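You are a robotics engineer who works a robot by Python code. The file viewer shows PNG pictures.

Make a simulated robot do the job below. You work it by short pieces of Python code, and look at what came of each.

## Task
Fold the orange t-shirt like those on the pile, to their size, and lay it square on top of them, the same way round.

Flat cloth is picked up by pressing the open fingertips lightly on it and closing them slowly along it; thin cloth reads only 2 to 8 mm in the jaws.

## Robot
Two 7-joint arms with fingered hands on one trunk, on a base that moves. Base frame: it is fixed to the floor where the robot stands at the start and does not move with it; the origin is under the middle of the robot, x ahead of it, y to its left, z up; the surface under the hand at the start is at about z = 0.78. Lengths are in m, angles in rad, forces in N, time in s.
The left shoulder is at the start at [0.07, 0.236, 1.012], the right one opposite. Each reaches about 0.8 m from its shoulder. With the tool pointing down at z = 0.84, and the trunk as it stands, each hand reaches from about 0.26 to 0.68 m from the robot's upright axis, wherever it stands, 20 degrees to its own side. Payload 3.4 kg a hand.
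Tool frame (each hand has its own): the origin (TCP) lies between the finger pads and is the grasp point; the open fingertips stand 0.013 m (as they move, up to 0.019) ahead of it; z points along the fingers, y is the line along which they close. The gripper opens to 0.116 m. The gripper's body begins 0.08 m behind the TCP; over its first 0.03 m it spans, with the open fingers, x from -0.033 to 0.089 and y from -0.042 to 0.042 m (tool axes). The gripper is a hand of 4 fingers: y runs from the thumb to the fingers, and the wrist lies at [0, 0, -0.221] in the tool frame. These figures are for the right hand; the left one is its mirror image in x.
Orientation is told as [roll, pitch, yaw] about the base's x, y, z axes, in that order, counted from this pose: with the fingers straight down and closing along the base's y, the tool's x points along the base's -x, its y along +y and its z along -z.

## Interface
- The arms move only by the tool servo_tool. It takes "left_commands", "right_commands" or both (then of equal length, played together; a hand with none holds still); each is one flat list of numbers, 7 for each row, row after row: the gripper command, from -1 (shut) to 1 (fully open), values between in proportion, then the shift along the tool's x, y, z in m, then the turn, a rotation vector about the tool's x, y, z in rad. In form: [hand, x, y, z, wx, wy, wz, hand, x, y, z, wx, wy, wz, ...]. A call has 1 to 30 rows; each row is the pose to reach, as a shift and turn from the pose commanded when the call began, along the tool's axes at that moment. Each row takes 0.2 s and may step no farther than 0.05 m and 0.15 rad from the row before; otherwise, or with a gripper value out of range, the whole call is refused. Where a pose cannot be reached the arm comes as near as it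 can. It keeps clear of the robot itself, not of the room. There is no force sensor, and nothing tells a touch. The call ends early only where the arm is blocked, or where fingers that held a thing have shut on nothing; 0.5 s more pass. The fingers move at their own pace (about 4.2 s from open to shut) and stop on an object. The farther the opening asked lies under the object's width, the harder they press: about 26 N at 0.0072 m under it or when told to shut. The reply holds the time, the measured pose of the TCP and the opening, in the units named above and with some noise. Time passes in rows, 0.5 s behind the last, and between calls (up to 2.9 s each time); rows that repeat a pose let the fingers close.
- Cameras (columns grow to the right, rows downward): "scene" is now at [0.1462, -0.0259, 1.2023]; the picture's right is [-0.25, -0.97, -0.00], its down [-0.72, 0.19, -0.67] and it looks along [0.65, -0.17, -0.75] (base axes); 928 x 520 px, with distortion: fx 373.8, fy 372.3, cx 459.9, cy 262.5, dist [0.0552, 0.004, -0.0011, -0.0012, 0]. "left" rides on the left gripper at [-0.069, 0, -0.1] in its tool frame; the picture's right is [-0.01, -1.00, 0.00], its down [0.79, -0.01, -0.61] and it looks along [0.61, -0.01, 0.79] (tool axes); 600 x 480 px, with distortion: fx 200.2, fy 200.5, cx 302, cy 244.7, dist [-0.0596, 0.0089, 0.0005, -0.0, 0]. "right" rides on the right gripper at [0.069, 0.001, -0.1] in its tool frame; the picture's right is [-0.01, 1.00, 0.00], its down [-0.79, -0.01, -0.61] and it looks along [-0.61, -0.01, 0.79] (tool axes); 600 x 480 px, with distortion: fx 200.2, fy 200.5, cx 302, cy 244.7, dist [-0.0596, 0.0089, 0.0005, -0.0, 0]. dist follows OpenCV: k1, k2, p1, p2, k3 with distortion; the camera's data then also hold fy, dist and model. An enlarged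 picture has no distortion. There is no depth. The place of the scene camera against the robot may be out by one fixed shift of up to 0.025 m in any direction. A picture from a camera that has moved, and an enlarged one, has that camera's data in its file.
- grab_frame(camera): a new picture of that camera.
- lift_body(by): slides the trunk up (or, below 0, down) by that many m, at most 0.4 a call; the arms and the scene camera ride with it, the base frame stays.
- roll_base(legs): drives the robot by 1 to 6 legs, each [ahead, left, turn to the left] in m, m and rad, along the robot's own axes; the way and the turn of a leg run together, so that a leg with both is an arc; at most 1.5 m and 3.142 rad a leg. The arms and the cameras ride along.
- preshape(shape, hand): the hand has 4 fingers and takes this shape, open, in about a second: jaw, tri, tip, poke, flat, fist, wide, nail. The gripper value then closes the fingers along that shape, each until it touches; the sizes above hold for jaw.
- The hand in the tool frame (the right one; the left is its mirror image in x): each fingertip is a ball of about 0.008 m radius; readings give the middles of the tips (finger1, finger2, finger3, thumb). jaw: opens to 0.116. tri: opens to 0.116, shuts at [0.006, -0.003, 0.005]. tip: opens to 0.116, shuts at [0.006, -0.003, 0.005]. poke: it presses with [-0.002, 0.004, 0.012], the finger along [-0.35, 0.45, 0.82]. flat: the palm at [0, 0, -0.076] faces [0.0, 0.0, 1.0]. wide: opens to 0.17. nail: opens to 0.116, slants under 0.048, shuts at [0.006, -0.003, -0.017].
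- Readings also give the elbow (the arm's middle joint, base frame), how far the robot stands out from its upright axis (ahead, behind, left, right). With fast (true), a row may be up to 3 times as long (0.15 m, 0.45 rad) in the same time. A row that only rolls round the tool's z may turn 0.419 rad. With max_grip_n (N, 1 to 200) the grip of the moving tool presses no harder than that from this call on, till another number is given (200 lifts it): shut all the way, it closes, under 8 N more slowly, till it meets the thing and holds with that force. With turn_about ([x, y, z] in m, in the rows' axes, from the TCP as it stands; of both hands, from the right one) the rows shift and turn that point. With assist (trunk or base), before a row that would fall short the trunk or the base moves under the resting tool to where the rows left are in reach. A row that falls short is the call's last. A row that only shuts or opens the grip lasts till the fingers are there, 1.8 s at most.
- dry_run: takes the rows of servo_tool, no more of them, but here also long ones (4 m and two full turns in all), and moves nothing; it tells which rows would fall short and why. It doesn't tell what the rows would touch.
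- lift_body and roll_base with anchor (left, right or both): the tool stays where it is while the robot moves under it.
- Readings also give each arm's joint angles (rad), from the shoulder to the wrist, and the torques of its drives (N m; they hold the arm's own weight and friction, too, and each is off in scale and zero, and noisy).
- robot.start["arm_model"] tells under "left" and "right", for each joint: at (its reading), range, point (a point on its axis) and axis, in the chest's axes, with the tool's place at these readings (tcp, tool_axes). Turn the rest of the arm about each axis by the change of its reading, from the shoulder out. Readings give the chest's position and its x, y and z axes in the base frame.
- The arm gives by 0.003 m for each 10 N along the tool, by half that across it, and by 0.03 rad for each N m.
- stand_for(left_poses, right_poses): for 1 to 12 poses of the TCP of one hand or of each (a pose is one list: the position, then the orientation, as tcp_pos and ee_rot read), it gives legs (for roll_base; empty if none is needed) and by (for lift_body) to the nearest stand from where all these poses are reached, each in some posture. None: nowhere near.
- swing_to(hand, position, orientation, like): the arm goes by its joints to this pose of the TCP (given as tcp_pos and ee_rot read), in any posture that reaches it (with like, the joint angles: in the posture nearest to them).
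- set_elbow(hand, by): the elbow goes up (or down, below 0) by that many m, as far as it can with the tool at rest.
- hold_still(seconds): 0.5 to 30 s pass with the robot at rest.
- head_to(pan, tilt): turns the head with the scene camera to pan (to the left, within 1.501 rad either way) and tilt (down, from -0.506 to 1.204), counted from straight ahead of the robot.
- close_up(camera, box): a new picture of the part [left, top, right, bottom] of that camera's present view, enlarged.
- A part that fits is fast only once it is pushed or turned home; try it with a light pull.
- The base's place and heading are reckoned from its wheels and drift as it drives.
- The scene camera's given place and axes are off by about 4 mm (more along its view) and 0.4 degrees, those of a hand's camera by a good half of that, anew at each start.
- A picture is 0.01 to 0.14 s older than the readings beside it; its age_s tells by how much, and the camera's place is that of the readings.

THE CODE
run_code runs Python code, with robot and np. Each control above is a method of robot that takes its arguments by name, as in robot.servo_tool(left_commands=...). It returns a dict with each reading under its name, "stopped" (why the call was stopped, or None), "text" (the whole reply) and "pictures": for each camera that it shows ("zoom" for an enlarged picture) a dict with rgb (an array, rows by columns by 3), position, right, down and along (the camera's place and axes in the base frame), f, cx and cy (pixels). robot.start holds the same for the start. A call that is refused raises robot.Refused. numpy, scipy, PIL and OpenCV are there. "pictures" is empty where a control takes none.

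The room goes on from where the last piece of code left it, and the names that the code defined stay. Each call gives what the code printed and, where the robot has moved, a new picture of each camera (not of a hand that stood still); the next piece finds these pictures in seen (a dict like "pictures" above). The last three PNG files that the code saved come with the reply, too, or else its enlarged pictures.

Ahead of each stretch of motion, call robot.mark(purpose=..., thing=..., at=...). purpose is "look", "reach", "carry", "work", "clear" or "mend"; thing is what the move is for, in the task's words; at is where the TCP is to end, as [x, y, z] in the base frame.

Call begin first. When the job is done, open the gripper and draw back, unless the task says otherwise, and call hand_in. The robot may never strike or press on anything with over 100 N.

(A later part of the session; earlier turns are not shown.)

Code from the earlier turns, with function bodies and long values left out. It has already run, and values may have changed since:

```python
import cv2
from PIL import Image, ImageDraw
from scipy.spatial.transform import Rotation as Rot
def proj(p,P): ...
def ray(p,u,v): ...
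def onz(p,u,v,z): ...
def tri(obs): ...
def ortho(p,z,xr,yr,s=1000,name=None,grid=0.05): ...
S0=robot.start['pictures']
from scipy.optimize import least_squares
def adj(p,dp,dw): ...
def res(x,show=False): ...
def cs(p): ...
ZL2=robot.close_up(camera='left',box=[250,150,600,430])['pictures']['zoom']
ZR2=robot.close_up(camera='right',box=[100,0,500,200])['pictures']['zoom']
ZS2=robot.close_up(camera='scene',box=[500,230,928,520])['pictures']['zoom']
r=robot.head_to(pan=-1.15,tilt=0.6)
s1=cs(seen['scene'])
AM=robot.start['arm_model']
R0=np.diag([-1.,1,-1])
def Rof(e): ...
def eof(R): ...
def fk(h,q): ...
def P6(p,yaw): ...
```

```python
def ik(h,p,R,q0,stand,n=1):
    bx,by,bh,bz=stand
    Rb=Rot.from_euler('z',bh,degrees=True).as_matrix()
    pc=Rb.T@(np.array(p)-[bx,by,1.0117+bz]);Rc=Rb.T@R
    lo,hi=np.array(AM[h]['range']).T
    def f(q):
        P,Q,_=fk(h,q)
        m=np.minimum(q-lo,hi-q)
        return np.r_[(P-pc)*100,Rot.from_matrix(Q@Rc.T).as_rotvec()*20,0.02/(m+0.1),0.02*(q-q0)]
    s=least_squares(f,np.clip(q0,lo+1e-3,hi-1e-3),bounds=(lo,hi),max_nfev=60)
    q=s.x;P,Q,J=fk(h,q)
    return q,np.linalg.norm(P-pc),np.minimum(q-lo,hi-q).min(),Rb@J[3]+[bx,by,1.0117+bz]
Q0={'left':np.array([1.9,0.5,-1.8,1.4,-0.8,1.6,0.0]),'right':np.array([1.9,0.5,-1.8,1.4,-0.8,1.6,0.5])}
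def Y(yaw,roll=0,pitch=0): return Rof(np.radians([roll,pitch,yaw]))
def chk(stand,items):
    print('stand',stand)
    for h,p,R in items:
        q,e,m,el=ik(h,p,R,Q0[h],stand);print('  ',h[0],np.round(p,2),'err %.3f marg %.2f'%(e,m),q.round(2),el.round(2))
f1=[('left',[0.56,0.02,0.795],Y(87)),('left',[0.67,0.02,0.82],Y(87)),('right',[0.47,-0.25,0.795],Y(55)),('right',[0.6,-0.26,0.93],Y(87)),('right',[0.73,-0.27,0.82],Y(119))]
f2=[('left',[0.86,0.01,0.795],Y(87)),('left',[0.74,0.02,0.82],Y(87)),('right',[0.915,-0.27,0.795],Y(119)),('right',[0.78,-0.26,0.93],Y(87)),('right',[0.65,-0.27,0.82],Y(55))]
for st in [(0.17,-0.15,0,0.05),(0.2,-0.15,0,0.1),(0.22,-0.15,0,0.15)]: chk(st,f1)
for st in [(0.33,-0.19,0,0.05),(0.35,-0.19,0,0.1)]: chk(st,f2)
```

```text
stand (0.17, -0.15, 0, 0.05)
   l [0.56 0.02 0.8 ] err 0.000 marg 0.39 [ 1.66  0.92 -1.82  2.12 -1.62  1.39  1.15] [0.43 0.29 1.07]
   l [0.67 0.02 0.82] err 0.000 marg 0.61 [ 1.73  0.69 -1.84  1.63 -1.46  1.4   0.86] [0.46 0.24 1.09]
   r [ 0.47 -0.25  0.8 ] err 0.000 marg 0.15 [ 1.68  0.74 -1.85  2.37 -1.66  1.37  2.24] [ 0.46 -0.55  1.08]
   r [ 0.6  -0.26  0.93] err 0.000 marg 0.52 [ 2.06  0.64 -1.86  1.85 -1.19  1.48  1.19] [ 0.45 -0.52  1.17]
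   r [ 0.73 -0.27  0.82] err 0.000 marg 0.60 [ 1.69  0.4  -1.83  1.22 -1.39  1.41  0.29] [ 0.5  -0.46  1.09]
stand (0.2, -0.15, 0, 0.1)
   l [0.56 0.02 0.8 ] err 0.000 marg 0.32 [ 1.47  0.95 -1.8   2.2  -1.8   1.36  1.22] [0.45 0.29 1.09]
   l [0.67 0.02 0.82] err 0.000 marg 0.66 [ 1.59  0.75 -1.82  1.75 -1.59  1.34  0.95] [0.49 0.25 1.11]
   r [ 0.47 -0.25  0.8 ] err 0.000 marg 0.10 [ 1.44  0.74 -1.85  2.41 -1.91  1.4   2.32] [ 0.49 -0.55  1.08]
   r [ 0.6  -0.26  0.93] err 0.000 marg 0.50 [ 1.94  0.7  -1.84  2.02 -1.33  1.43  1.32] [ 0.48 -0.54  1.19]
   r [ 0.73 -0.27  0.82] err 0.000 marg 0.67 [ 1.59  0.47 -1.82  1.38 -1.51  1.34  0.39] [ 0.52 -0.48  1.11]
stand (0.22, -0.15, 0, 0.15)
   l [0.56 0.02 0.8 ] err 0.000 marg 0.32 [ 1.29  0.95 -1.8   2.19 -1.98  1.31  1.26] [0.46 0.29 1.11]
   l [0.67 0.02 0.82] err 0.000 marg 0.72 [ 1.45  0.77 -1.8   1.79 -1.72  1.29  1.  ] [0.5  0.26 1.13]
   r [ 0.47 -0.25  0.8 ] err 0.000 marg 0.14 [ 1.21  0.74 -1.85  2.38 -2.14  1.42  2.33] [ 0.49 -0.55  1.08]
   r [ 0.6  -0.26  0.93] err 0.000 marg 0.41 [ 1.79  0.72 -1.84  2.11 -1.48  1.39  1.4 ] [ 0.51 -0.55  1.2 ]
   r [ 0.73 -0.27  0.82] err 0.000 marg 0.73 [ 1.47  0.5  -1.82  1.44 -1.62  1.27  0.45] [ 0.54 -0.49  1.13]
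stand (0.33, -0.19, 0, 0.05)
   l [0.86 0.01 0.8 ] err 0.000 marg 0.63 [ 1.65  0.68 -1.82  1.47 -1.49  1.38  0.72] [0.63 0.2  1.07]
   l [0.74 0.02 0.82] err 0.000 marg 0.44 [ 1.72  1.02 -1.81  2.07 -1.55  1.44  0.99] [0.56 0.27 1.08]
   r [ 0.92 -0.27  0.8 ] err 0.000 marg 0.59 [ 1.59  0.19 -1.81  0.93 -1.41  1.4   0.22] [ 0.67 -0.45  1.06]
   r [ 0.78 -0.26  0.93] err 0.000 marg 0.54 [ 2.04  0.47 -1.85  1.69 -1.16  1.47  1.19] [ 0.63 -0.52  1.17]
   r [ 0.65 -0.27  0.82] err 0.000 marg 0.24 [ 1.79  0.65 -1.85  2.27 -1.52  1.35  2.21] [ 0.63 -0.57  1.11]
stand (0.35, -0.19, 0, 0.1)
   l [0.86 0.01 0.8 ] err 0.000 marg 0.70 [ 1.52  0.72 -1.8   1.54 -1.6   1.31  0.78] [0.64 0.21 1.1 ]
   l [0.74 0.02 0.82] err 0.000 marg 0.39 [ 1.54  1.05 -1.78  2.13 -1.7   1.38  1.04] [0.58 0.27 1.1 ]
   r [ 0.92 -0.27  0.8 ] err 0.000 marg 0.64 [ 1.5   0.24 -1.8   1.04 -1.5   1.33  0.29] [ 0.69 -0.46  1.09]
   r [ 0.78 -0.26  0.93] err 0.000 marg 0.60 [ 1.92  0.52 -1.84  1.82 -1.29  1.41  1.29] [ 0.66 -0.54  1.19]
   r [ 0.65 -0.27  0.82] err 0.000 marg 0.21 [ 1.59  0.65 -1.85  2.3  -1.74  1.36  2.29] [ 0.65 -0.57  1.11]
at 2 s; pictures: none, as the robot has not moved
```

```python
robot.mark(purpose='reach',thing='orange t-shirt',at=[0.555,-0.54,1.08])
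r=robot.lift_body(by=0.06)
r=robot.head_to(pan=-0.45,tilt=0.85)
r=robot.roll_base(legs=[[0.17,-0.19,0.0]])
print(r['text'])
```

```text
time_s: 6.9
left_tcp_pos: [0.6771, -0.1331, 1.1708]
left_ee_rot: [0.002, 0.0, 0.003]
left_finger_gap: 0.1159
left_shape: jaw
left_fingertips: [[-0.0191, 0.0666, 0.0047], [0.0189, 0.0656, 0.0038], [0.0185, -0.0663, 0.0051], [-0.0198, -0.0658, 0.0047]]
left_joint angles: [2.419, -0.105, -2.32, 0.571, -0.48, 1.932, -1.03]
left_joint torques: [9.28, 1.84, 1.67, -4.62, -0.03, 0.0, -0.05]
left_elbow: [0.431, -0.003, 1.262]
right_tcp_pos: [0.5545, -0.5379, 1.0811]
right_ee_rot: [0.002, 0.0, 0.003]
right_finger_gap: 0.1159
right_shape: jaw
right_fingertips: [[0.0192, 0.0657, 0.0043], [-0.019, 0.0667, 0.0051], [-0.0189, -0.065, 0.0056], [0.019, -0.0664, 0.0059]]
right_joint angles: [2.838, 1.145, -2.332, 1.801, -1.04, 1.895, 2.126]
right_joint torques: [8.53, -5.13, 6.7, -1.61, -0.12, -0.06, 0.0]
right_elbow: [0.299, -0.666, 1.193]
trunk travel left (down, up): [-0.579, 0.361]
robot x, y, heading: [0.1647, -0.1882, 0.005]
stands out: [0.6, 0.26, 0.3, 0.55]
chest position: [0.1713, -0.1909, 1.0725]
chest axes: [[1.0, 0.0034, -0.0021], [-0.0034, 1.0, 0.001], [0.0021, -0.001, 1.0]]
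head pan, tilt: [-0.45, 0.852]
at 7 s; pictures: scene, right, left
```

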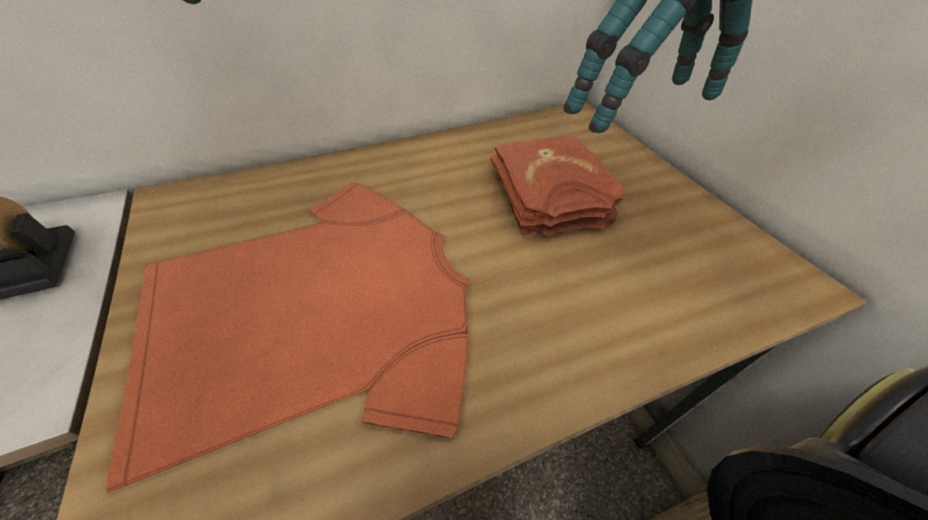

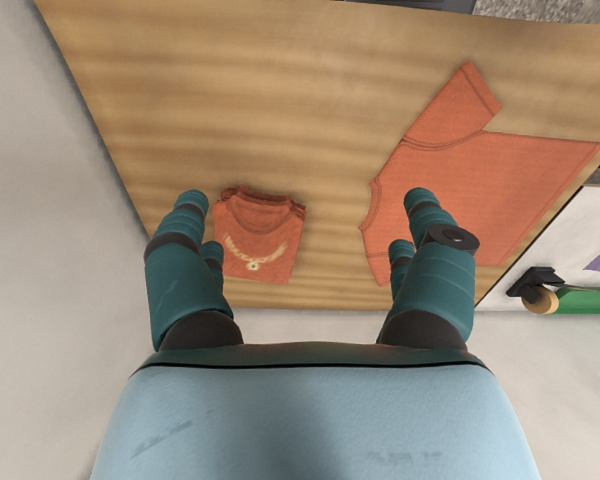

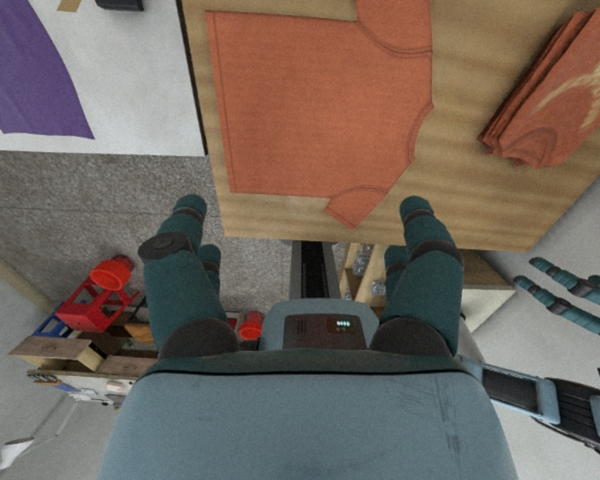

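```python
S1=dict(seen)
PS=cs(robot.close_up(camera='scene',box=[470,125,650,245])['pictures']['zoom'])
PR=robot.close_up(camera='right',box=[195,175,335,295])['pictures']['zoom']
PL=robot.close_up(camera='left',box=[440,0,600,180])['pictures']['zoom']
```

```text
at 7 s; pictures: 019_zoom.png, 020_zoom.png, 021_zoom.png
```

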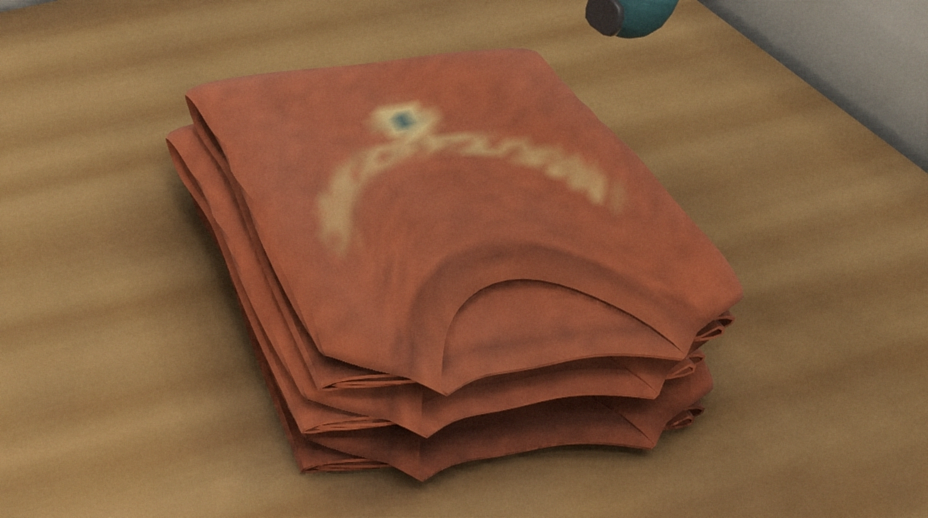

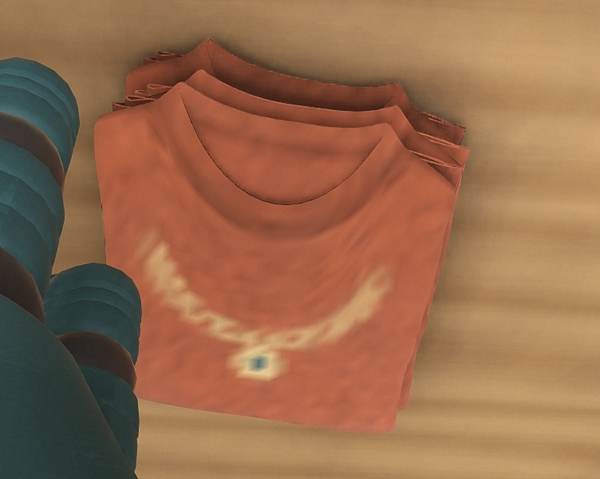

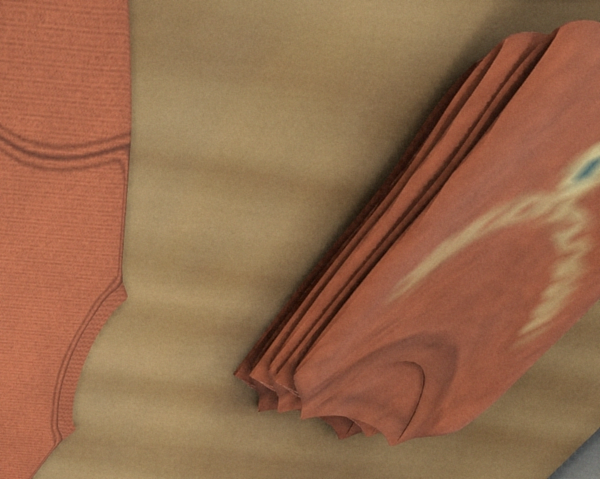

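```python
pp={'collarL':[(PS,442,395),(PR,387,123),(PL,301,417)],
'collarR':[(PS,685,359),(PR,183,82),(PL,393,446)],
'shL':[(PS,321,353),(PR,455,186),(PL,294,380)],
'shR':[(PS,743,293),(PR,95,122)],
'farL':[(PS,186,94),(PR,394,432),(PL,559,27)],
'gem':[(PS,402,120),(PR,258,363),(PL,587,171)],
'botcollarL':[(PS,422,482),(PR,397,83),(PL,259,412)],
'botcollarR':[(PS,654,447),(PR,210,38),(PL,340,440)],
'botL':[(PS,302,473),(PR,466,128),(PL,233,375)],
}
PP={}
for k,o in pp.items():
    X,e=tri(o);PP[k]=X;print(k,X.round(4),e, tri(o[1:])[0].round(4) if len(o)>2 else '')
zt=PP['gem'][2]
ortho(PS,zt,(0.6,0.95),(-0.85,-0.48),s=2000,name='o_s.png')
ortho(PR,zt,(0.6,0.95),(-0.85,-0.48),s=2000,name='o_r.png')
ortho(cs(S1['scene']),0.785,(0.35,1.05),(-0.9,0.15),name='o_all.png')
```

```text
collarL [ 0.6554 -0.5672  0.8324] [array([2.7, 0.4]), array([1.6, 0.4]), array([ 0.3, -0.7])] [ 0.655  -0.5678  0.8321]
collarR [ 0.6325 -0.6626  0.8345] [array([-0.2, -1.4]), array([-0.7, -0.3]), array([-1.1,  0. ])] [ 0.6326 -0.6622  0.8353]
shL [ 0.6858 -0.5329  0.8419] [array([7.3, 0.5]), array([3.9, 1. ]), array([ 0.1, -1.8])] [ 0.6849 -0.5345  0.8416]
shR [ 0.6519 -0.7081  0.8367] [array([0.2, 0.2]), array([0.2, 0.3])] 
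farL [ 0.8686 -0.5732  0.8393] [array([0.5, 1.2]), array([ 1.8, -1.7]), array([ 6.3, -3.8])] [ 0.8686 -0.5735  0.8388]
gem [ 0.8094 -0.652   0.8385] [array([2.5, 2.4]), array([2.5, 0.1]), array([ 4.3, -2.2])] [ 0.8092 -0.653   0.8372]
botcollarL [ 0.6512 -0.5642  0.7922] [array([ 2.5, -1.5]), array([ 1.5, -1.2]), array([ 0. , -0.9])] [ 0.651  -0.5646  0.7929]
botcollarR [ 0.6268 -0.6583  0.7932] [array([0. , 0.6]), array([ 0.5, -0. ]), array([ 0.5, -0.2])] [ 0.6267 -0.6584  0.7929]
botL [ 0.6805 -0.5275  0.7859] [array([ 1.9, -0.8]), array([ 1.4, -1. ]), array([ 0.4, -1. ])] [ 0.6804 -0.5279  0.7862]
at 7 s; pictures: o_s.png, o_r.png, o_all.png
```

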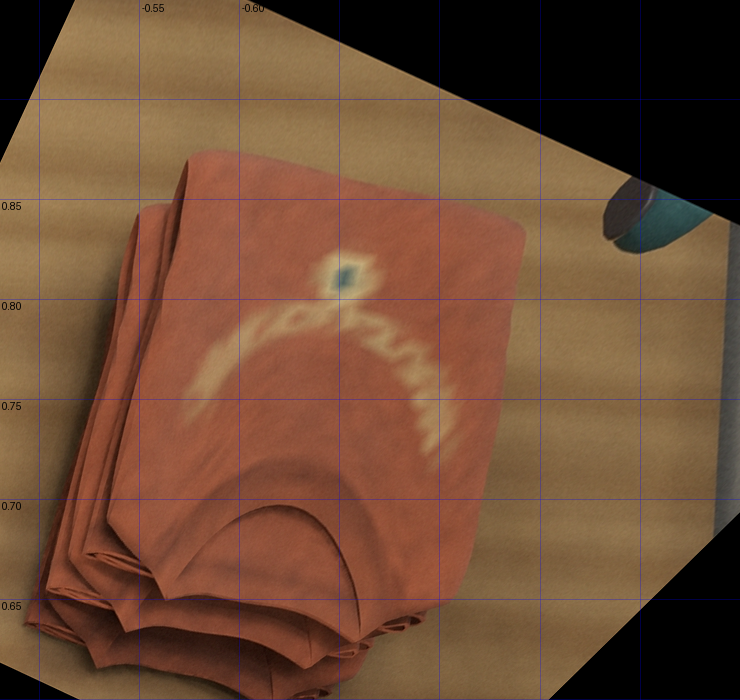

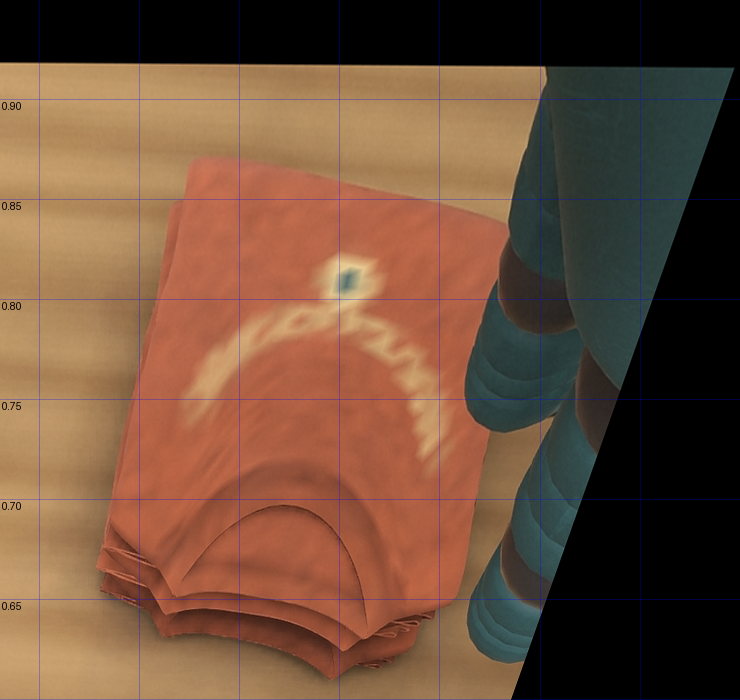

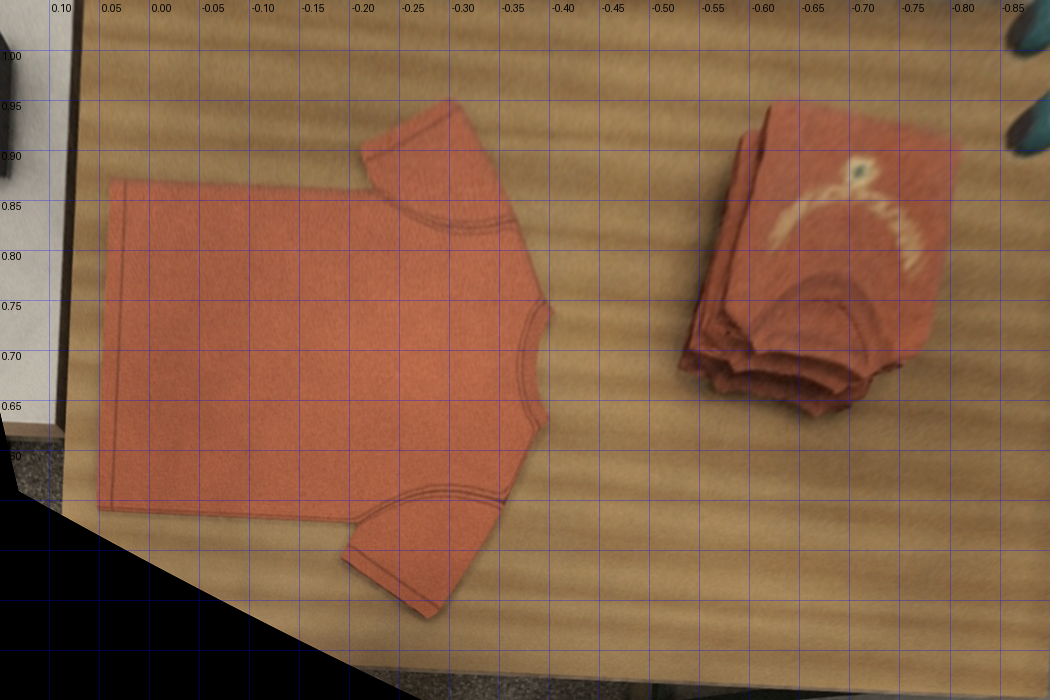

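```python
ZS=cs(robot.close_up(camera='scene',box=[80,170,500,505])['pictures']['zoom'])
ZL=robot.close_up(camera='left',box=[190,0,460,240])['pictures']['zoom']
ZR=robot.close_up(camera='right',box=[340,50,600,290])['pictures']['zoom']
def outline(p,z,xr=(0.38,1.0),yr=(-0.47,0.1),s=2000,eps=0.004):
    im=ortho(p,z,xr,yr,s=s).astype(float)
    im=cv2.GaussianBlur(im,(0,0),1.5)
    m=((im[...,0]/(im[...,1]+1))>1.48)&(im[...,0]>50)
    m=cv2.morphologyEx(m.astype(np.uint8),cv2.MORPH_CLOSE,np.ones((9,9),np.uint8))
    c=max(cv2.findContours(m,cv2.RETR_EXTERNAL,cv2.CHAIN_APPROX_NONE)[0],key=cv2.contourArea)
    a=cv2.approxPolyDP(c,eps*s,True)[:,0]
    return np.c_[xr[1]-a[:,1]/s,yr[1]-a[:,0]/s]
for n,p in (('S',ZS),('L',ZL),('R',ZR)): print(n,outline(p,0.784).round(4).tolist())
```

```text
S [[0.949, -0.3055], [0.9505, -0.293], [0.9065, -0.2115], [0.862, -0.2205], [0.8715, 0.04], [0.541, 0.0525], [0.5275, -0.204], [0.4925, -0.191], [0.433, -0.275], [0.44, -0.2895], [0.5295, -0.347], [0.613, -0.3845], [0.631, -0.3995], [0.6605, -0.3875], [0.691, -0.3865], [0.7175, -0.392], [0.738, -0.404], [0.87, -0.3505]]
L [[0.889, -0.3395], [0.8875, -0.215], [0.8635, -0.224], [0.8575, -0.217], [0.8695, 0.033], [0.541, 0.0495], [0.5275, -0.2055], [0.5215, -0.208], [0.4895, -0.194], [0.433, -0.274], [0.435, -0.2855], [0.5285, -0.3475], [0.611, -0.3845], [0.63, -0.3995], [0.652, -0.3895], [0.688, -0.387], [0.717, -0.393], [0.7365, -0.405], [0.757, -0.3915], [0.839, -0.3635]]
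R [[0.9405, -0.3135], [0.948, -0.2985], [0.9315, -0.277], [0.864, -0.2915], [0.818, -0.3145], [0.7865, -0.3175], [0.771, -0.3], [0.7845, -0.256], [0.6725, -0.317], [0.651, -0.3165], [0.637, -0.2975], [0.648, -0.2585], [0.681, -0.228], [0.702, -0.192], [0.7365, -0.1565], [0.772, -0.088], [0.7915, -0.0705], [0.829, -0.069], [0.865, -0.0425], [0.868, 0.0365], [0.561, 0.0535], [0.5415, 0.049], [0.5275, -0.2075], [0.4915, -0.191], [0.432, -0.279], [0.441, -0.292], [0.5255, -0.347], [0.6135, -0.3875], [0.63, -0.4015], [0.655, -0.391], [0.686, -0.389], [0.714, -0.394], [0.7365, -0.4065], [0.8655, -0.354]]
at 7 s; pictures: 022_zoom.png, 023_zoom.png, 024_zoom.png
```

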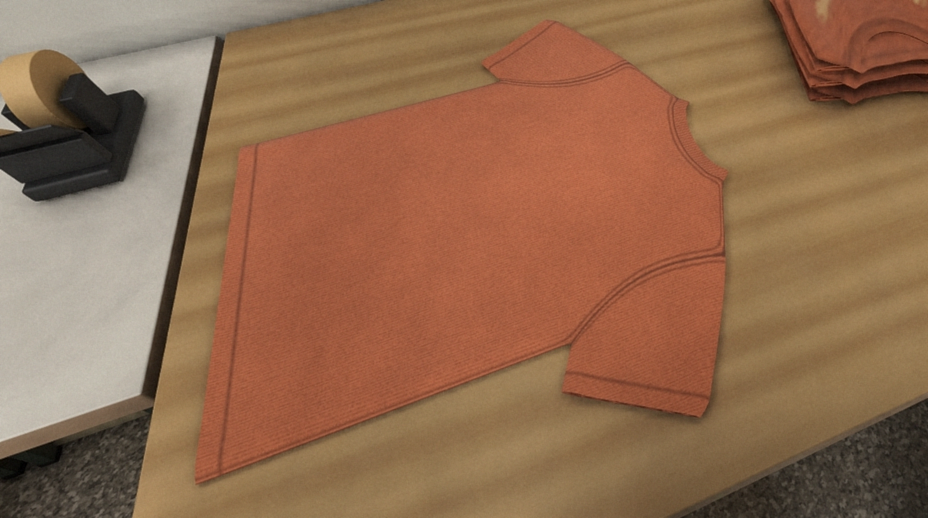

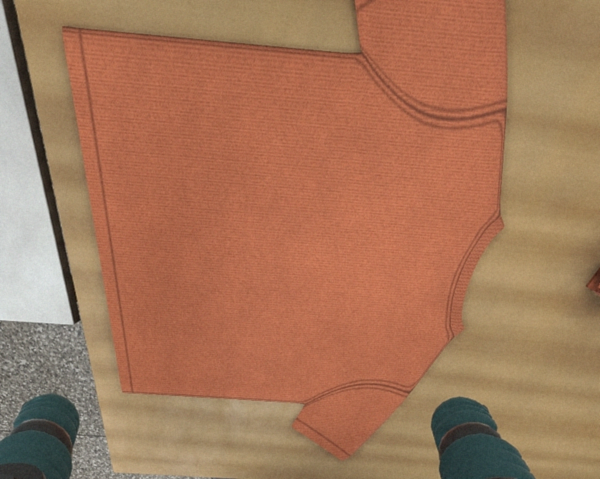

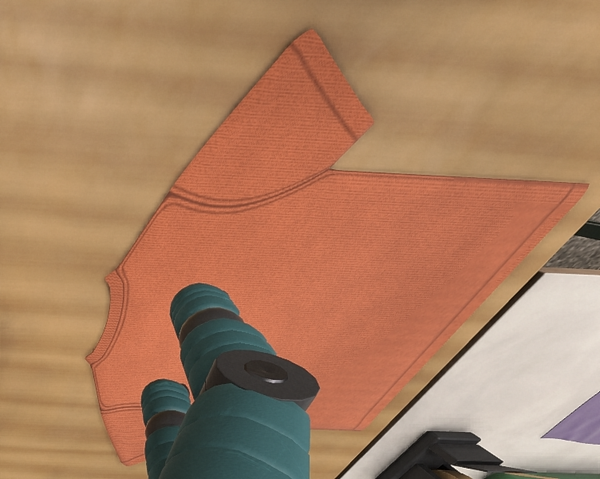

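```python
a=robot.close_up(camera='scene',box=[335,360,490,450])
a=robot.close_up(camera='scene',box=[80,420,235,507])
a=robot.close_up(camera='left',box=[385,85,485,165])
```

```text
at 7 s; pictures: 025_zoom.png, 026_zoom.png, 027_zoom.png
```

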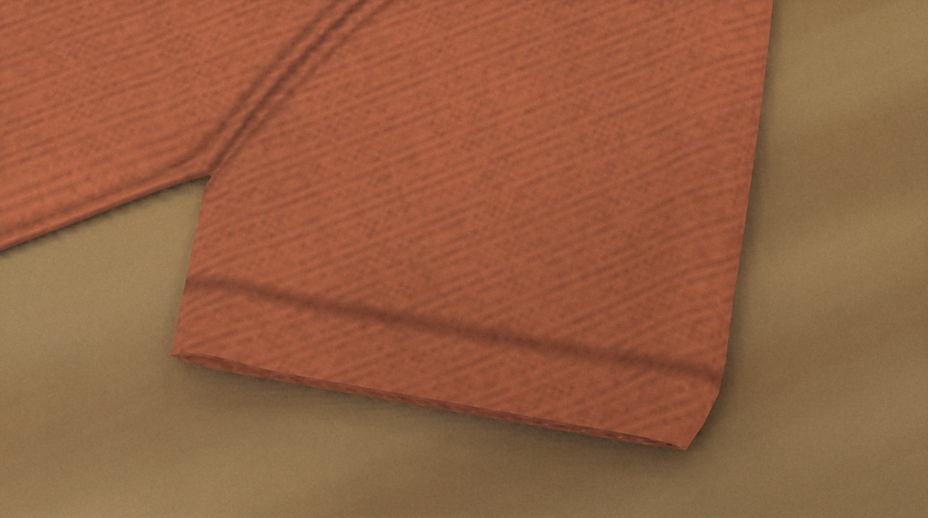

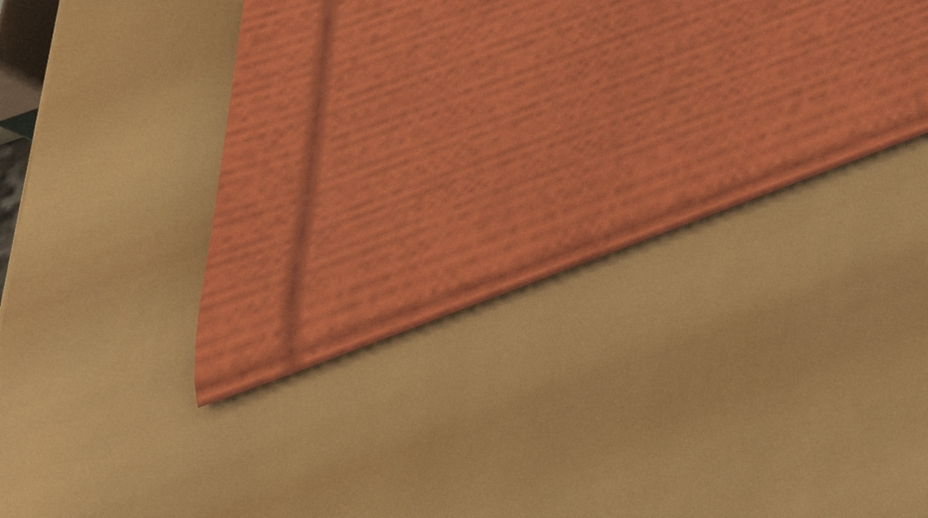

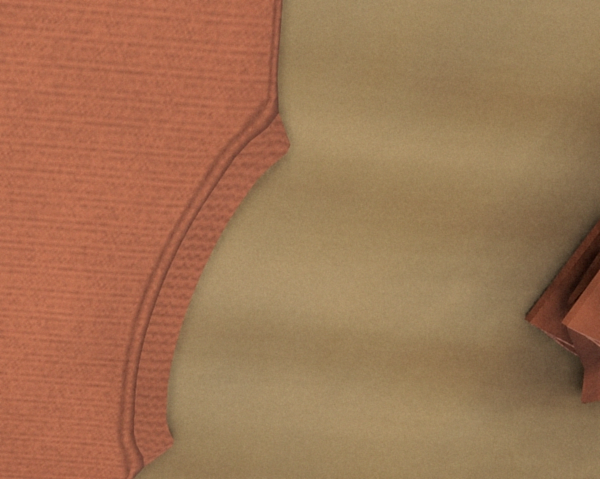

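```python
from scipy.spatial.transform import Slerp
CMD={}
def sync(r,hs=('left','right')):
    for h in hs: CMD[h]=[np.array(r[h+'_tcp_pos'],float),Rof(r[h+'_ee_rot']),CMD[h][2] if h in CMD else r[h+'_finger_gap']]
sync(r)
def gv(gap): return float(np.clip(gap/0.116*2-1,-1,1))
def rows(h,path):
    p0,Rr,_=CMD[h];out=[]
    for p,R,g in path:
        out+=[gv(g)]+list(Rr.T@(np.array(p)-p0))+list(Rot.from_matrix(Rr.T@R).as_rotvec())
    return [float(x) for x in out]
def brief(r):
    print('t',r['time_s'],'stopped',r['stopped'])
    for h in('left','right'):
        print(' ',h,'tcp',r[h+'_tcp_pos'],'d',(np.array(r[h+'_tcp_pos'])-CMD[h][0]).round(4),'rot',np.degrees(r[h+'_ee_rot']).round(1),'gap',r[h+'_finger_gap'])
        print('    tips',r[h+'_fingertips']);print('    q',r[h+'_joint angles'],'tau',r[h+'_joint torques'],'el',r[h+'_elbow'])
    print('  base',r['robot x, y, heading'],r['chest position'])
def go(left=None,right=None,dry=False,**kw):
    a={}
    n=max(len(x) for x in (left,right) if x)
    for h,p in(('left',left),('right',right)):
        if p: a[h+'_commands']=rows(h,list(p)+[p[-1]]*(n-len(p)))
    if dry: return robot.dry_run(**a)
    r=robot.servo_tool(**a,**kw)
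    for h,p in(('left',left),('right',right)):
        if p: CMD[h]=[np.array(p[-1][0],float),p[-1][1],p[-1][2]]
    if r['stopped']: print('STOPPED',r['stopped']); print(r['text'][:600])
    return r
def ease(n,a=0.6):
    u=np.arange(1,n+1)/n; return (1-a)*u+a*(u*u*(3-2*u))
def seg(A,B,n,via=None,a=0.6,gfast=1.0):
    sl=Slerp([0,1],Rot.from_matrix([A[1],B[1]]));out=[]
    for i,u in enumerate(ease(n,a)):
        if via is None: p=(1-u)*np.array(A[0])+u*np.array(B[0])
        else: p=(1-u)**2*np.array(A[0])+2*u*(1-u)*np.array(via)+u*u*np.array(B[0])
        w=min(1,(i+1)/n*gfast)
        out.append([p,sl(min(u,1)).as_matrix(),(1-w)*A[2]+w*B[2]])
    return out
O=np.array([0.7055,0.0435]);th=np.radians(-2.8)
et=np.array([np.cos(th),np.sin(th)]);es=np.array([np.sin(th),-np.cos(th)])
def W(t,s,z): return np.r_[O+t*et+s*es,z]
def TS(p): d=np.array(p)[:2]-O; return np.array([d@et,d@es])
gL,gR=0.035,0.04
pL=W(-0.1655+0.003+(gL+0.016)/2,0.032,0.835)
c1=np.array([0.431,-0.280]);c0=np.array([0.492,-0.191]);cd=(c0-c1)/np.linalg.norm(c0-c1);cn=np.array([cd[1],-cd[0]])
pR=np.r_[c1+cd*0.04+cn*(0.004+(gR+0.016)/2),0.835]
print(pL,pR,cn)
L=seg(CMD['left'],[pL,Y(87.2),gL],17,via=[pL[0],pL[1],1.0])
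R_=seg(CMD['right'],[pR,Y(55.6),gR],17,via=[pR[0],pR[1]-0.02,1.0])
d=go(L,R_,dry=True);print(d['text'])
```

```text
[0.56710037 0.01823062 0.835     ] [ 0.4800092  -0.26509705  0.835     ] [ 0.82485234 -0.56534823]
every row is in reach
left fingertips at the last pose, as now bent (base frame): [[0.501, 0.041, 0.83], [0.499, 0.003, 0.83], [0.631, -0.004, 0.83], [0.633, 0.034, 0.83]]
right fingertips at the last pose, as now bent (base frame): [[0.414, -0.243, 0.83], [0.435, -0.212, 0.83], [0.544, -0.287, 0.83], [0.523, -0.318, 0.83]]
at 7 s; pictures: scene
```

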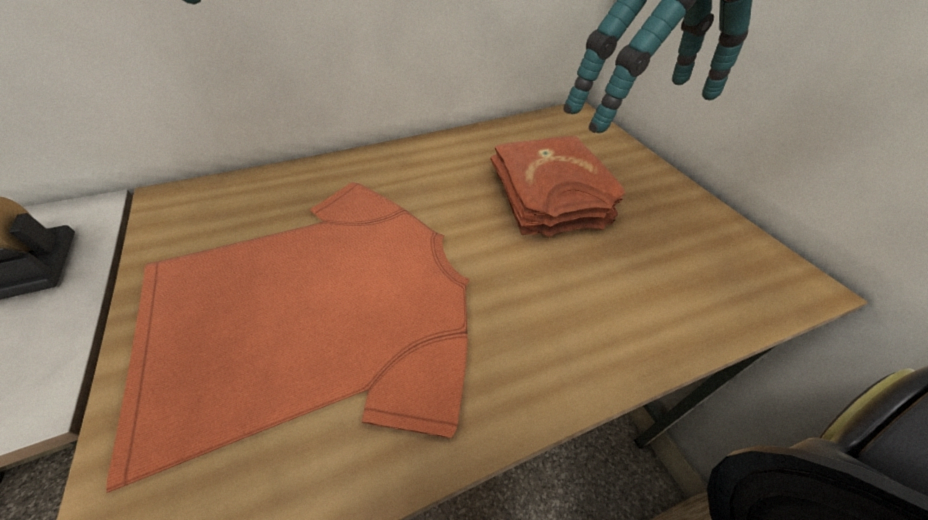

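```python
robot.mark(purpose='reach',thing='orange t-shirt (near side: hem corner and sleeve)',at=[float(x) for x in pR])
r=go(L,R_);brief(r)
```

```text
t 10.9 stopped None
  left tcp [0.5662, 0.0185, 0.8345] d [-0.0009  0.0003 -0.0005] rot [ 0.2  0.3 87. ] gap 0.033
    tips [[-0.0193, 0.0217, 0.0041], [0.0187, 0.0218, 0.0038], [0.0189, -0.0226, 0.0036], [-0.0188, -0.0237, 0.0037]]
    q [2.094, 0.965, -2.199, 2.143, -1.415, 1.262, 1.005] tau [7.42, -1.43, 5.14, -0.54, -0.17, -0.16, -0.04] el [0.397, 0.258, 1.145]
  right tcp [0.4798, -0.2648, 0.8349] d [-0.0002  0.0003 -0.0001] rot [ 0.1  0.1 55.5] gap 0.0398
    tips [[0.0193, 0.0271, 0.0035], [-0.0188, 0.0272, 0.0042], [-0.0192, -0.0284, 0.0046], [0.0193, -0.0276, 0.0049]]
    q [2.145, 0.506, -2.117, 2.307, -1.332, 1.075, 2.206] tau [11.56, -0.08, 5.75, -1.07, -0.07, -0.14, 0.01] el [0.459, -0.536, 1.195]
  base [0.1647, -0.1882, 0.005] [0.1715, -0.1894, 1.0715]
at 11 s; pictures: scene, right, left
```

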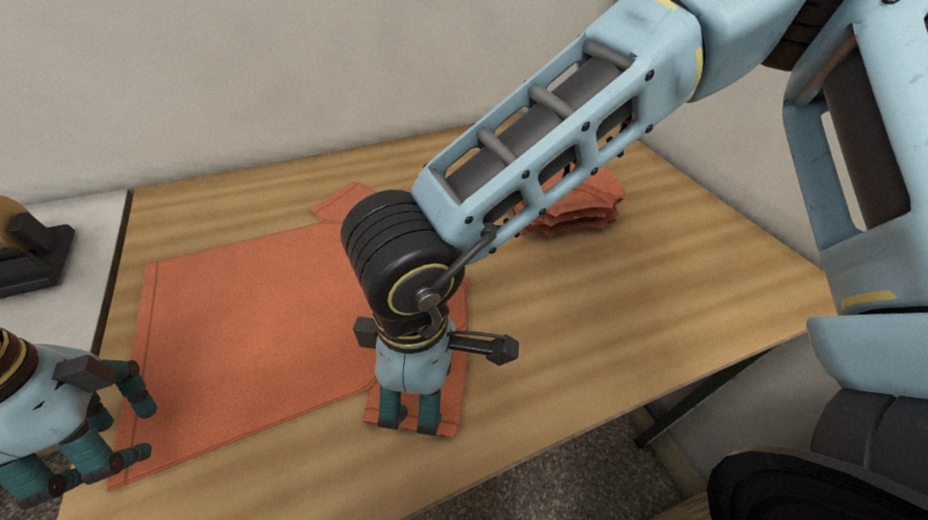

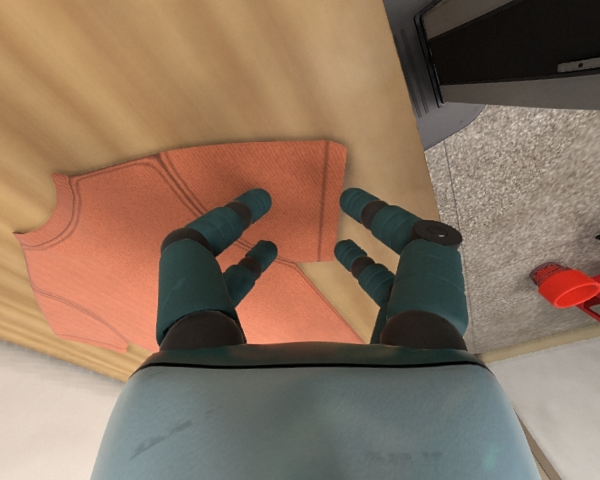

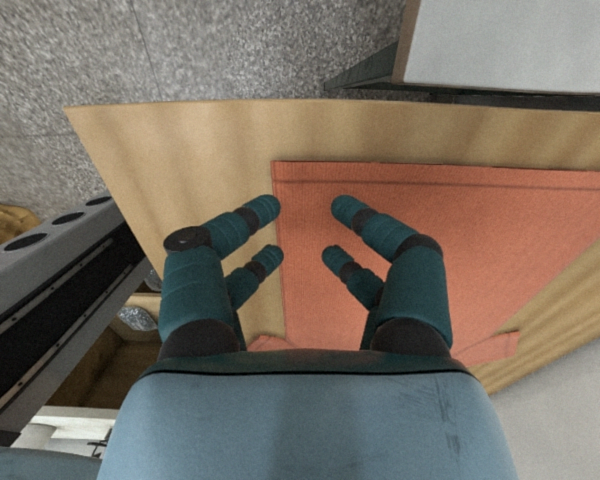

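```python
A_L=robot.close_up(camera='left',box=[40,80,340,320])['pictures']['zoom']
A_R=robot.close_up(camera='right',box=[220,120,420,280])['pictures']['zoom']
for z in (0.778,0.781,0.784,0.787):
    print(z,'hem',onz(seen['left'],272,161,z).round(4),'tab',onz(seen['left'],64,107,z).round(4),'cuff',onz(seen['right'],347,148,z).round(4),onz(seen['right'],335,260,z).round(4))
```

```text
0.778 hem [0.5441 0.048  0.778 ] tab [0.4046 0.0937 0.778 ] cuff [ 0.43   -0.2767  0.778 ] [ 0.4913 -0.1859  0.778 ]
0.781 hem [0.5446 0.0487 0.781 ] tab [0.4078 0.0935 0.781 ] cuff [ 0.4301 -0.2775  0.781 ] [ 0.4903 -0.1885  0.781 ]
0.784 hem [0.545  0.0495 0.784 ] tab [0.4109 0.0934 0.784 ] cuff [ 0.4303 -0.2783  0.784 ] [ 0.4893 -0.1911  0.784 ]
0.787 hem [0.5455 0.0503 0.787 ] tab [0.4141 0.0933 0.787 ] cuff [ 0.4305 -0.2792  0.787 ] [ 0.4883 -0.1937  0.787 ]
at 11 s; pictures: 032_zoom.png, 033_zoom.png
```

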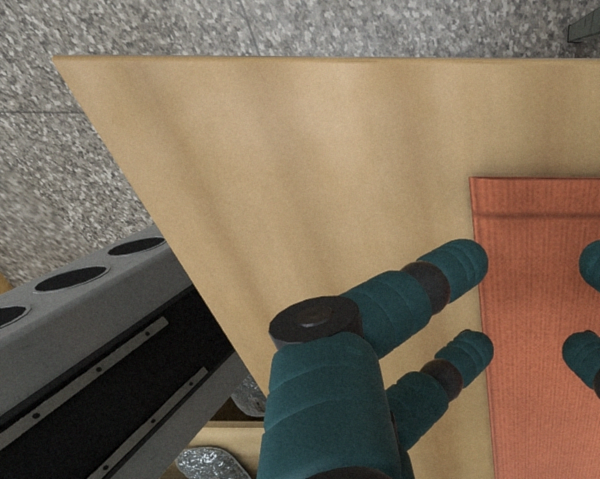

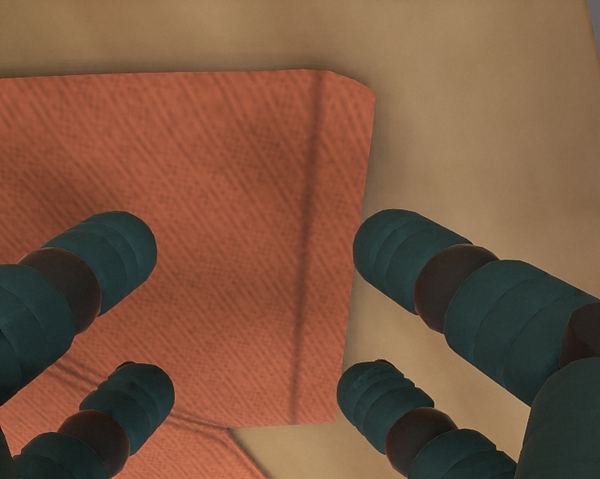

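```python
def tipsW(r,h): return np.array(r[h+'_tcp_pos'])+np.array(r[h+'_fingertips'])@Rof(r[h+'_ee_rot']).T
def overlay(p,r,h,name,extra=()):
    I=Image.fromarray(p['rgb']).resize((p['rgb'].shape[1]*2,p['rgb'].shape[0]*2),Image.BICUBIC);D=ImageDraw.Draw(I)
    for X in tipsW(r,h):
        d=X-p['position'];d/=np.linalg.norm(d);a=np.cross(d,[1,0,0]);a/=np.linalg.norm(a);b=np.cross(d,a)
        c=proj(p,[X+0.008*(np.cos(u)*a+np.sin(u)*b) for u in np.linspace(0,6.3,40)])*2+1
        D.line([tuple(x) for x in c],fill=(255,255,0))
    for X in extra:
        u,v=proj(p,X)*2+1;D.ellipse([u-3,v-3,u+3,v+3],outline=(0,0,255))
    I.save(name)
B_L=robot.close_up(camera='left',box=[220,140,395,280])['pictures']['zoom']
overlay(B_L,r,'left','a.png');overlay(A_R,r,'right','b.png')
print('hem',tri([(A_L,471,177),(ZL,122,391),(ZR,589,183),(ZS,196,483)]))
print('cufftop',tri([(A_R,376,95),(ZL,344,459),(ZR,311,27),(ZS,703,417)]))
print('pit',tri([(A_R,229,428),(ZL,305,403),(ZR,330,170),(ZS,569,343)]))
print('tab',tri([(A_L,52,56),(S0['left'],283,190),(S0['right'],553,166),(ZL,113,471)]))
```

```text
hem (array([0.54196533, 0.05086866, 0.7838525 ]), [array([-7.3, -3.1]), array([-0.1, -0.4]), array([-0.3,  1.7]), array([ 3.6, -2.4])])
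cufftop (array([ 0.4313218 , -0.27976707,  0.78519264]), [array([-5.2, -4.9]), array([-1.2,  0.7]), array([-0.1,  0. ]), array([-0.2, -1.2])])
pit (array([ 0.52701415, -0.20795976,  0.78299894]), [array([-4.1,  5.4]), array([-1.2, -0.3]), array([ 0.1, -1.7]), array([2.6, 0.4])])
tab (array([0.40335208, 0.09508816, 0.78041714]), [array([-12.5,  -4.3]), array([ 0.6, -0.3]), array([ 0.6, -0.5]), array([ 0.1, -1.3])])
at 11 s; pictures: a.png, b.png
```

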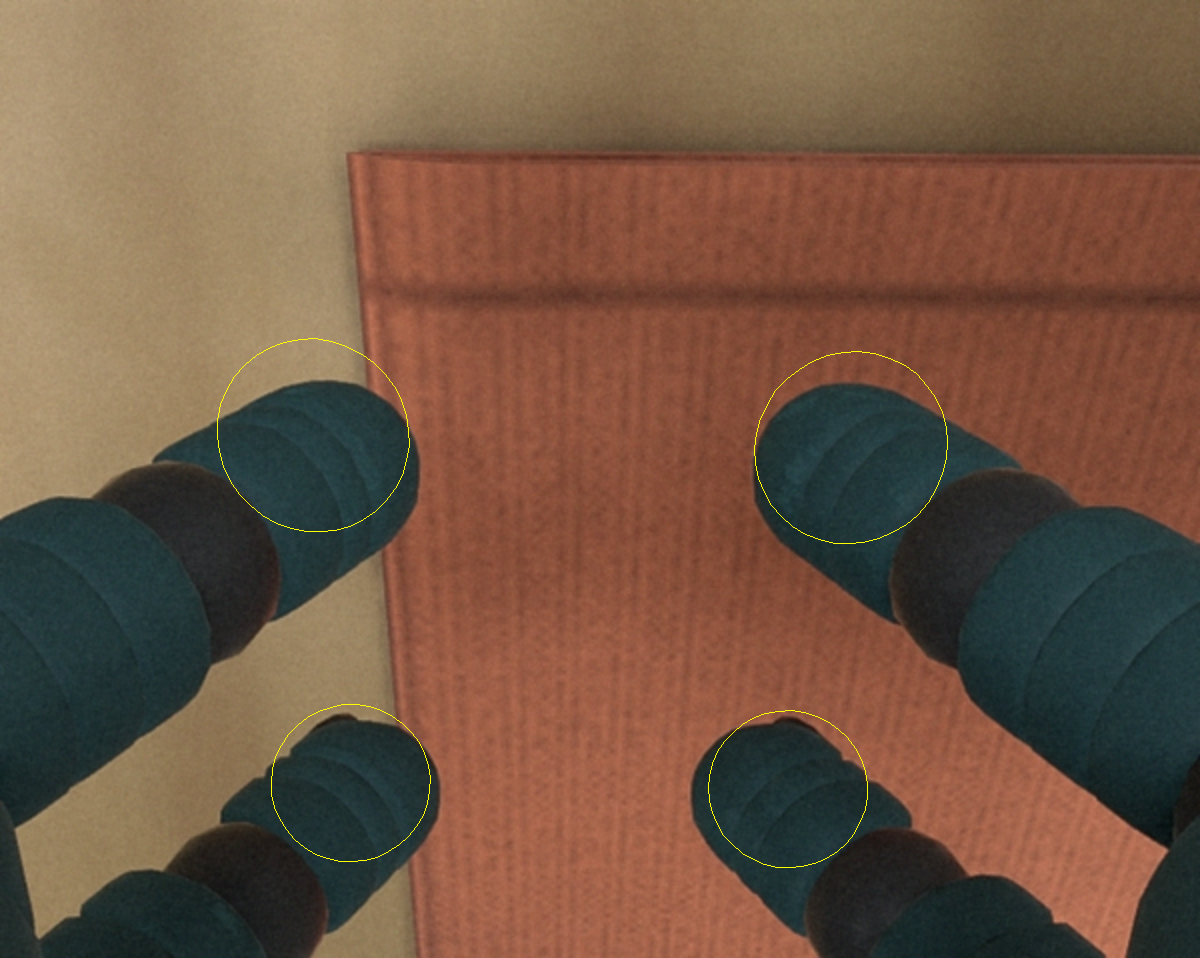

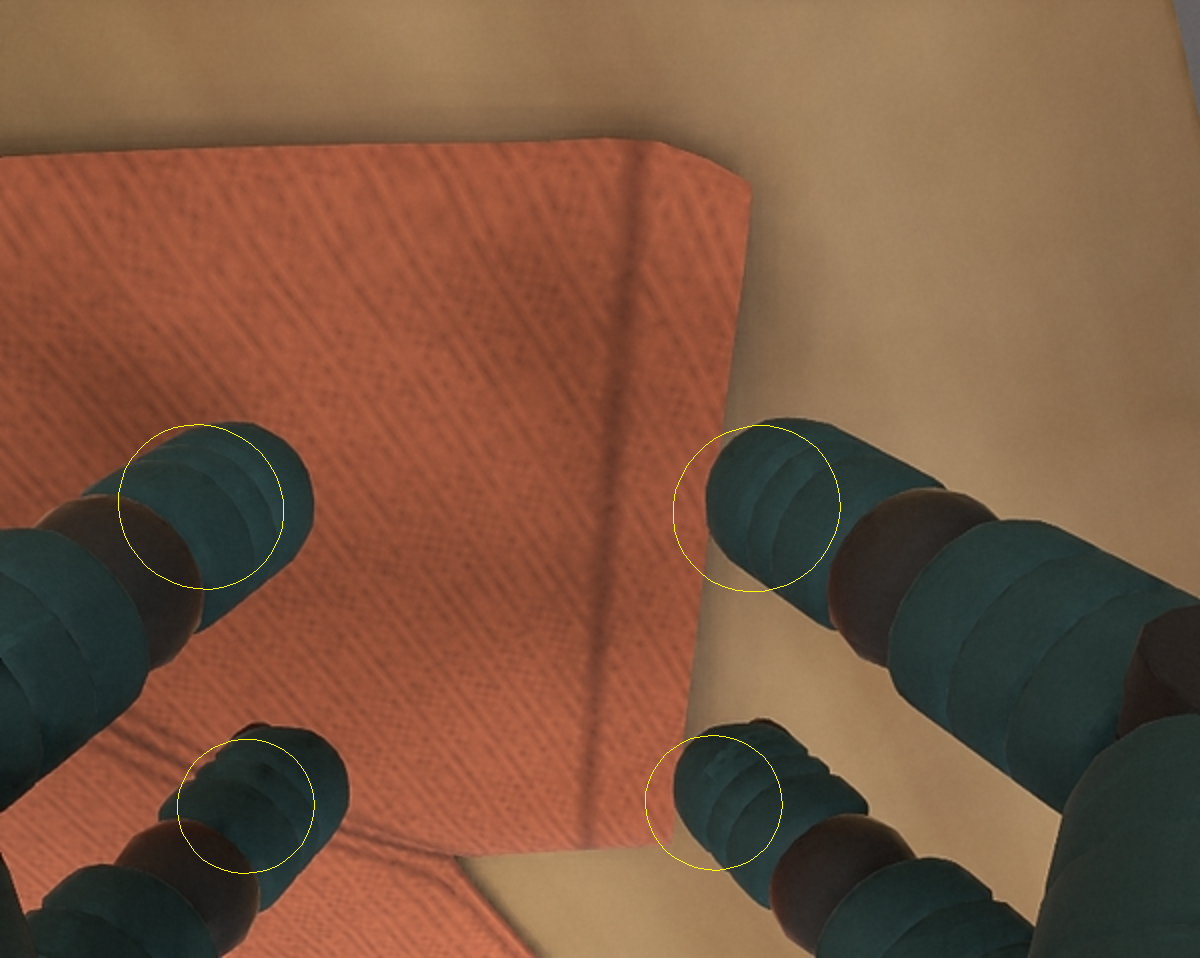

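```python
pL2=np.r_[pL[:2]+0.0035*et,0.7925];pR2=np.r_[pR[:2]+0.0015*cn,0.7925]
robot.mark(purpose='reach',thing='orange t-shirt (near side)',at=[float(x) for x in pR2])
r=go(seg(CMD['left'],[pL2,Y(87.2),gL],5,a=0.9),seg(CMD['right'],[pR2,Y(55.6),gR],5,a=0.9));brief(r)
```

```text
t 12.5 stopped None
  left tcp [0.5698, 0.0185, 0.7946] d [-0.0008  0.0004  0.0021] rot [-0.2  0.1 87. ] gap 0.0357
    tips [[-0.0193, 0.0244, 0.0047], [0.0192, 0.0254, 0.0038], [0.0183, -0.0252, 0.0043], [-0.0186, -0.0249, 0.0033]]
    q [1.943, 0.951, -2.175, 2.108, -1.536, 1.206, 1.03] tau [5.82, -2.36, 3.6, -0.16, 0.18, -0.3, -0.03] el [0.409, 0.256, 1.123]
  right tcp [0.4809, -0.2655, 0.795] d [-0.0003  0.0004  0.0025] rot [ 0.   0.  55.6] gap 0.0403
    tips [[0.0193, 0.0271, 0.0035], [-0.0188, 0.0272, 0.0042], [-0.0192, -0.0284, 0.0046], [0.0193, -0.0276, 0.0049]]
    q [2.059, 0.456, -2.199, 2.283, -1.464, 0.998, 2.26] tau [9.39, -0.59, 3.52, -0.07, 0.1, 0.03, 0.0] el [0.474, -0.524, 1.179]
  base [0.1647, -0.1882, 0.005] [0.1702, -0.1893, 1.0731]
at 13 s; pictures: scene, right, left
```

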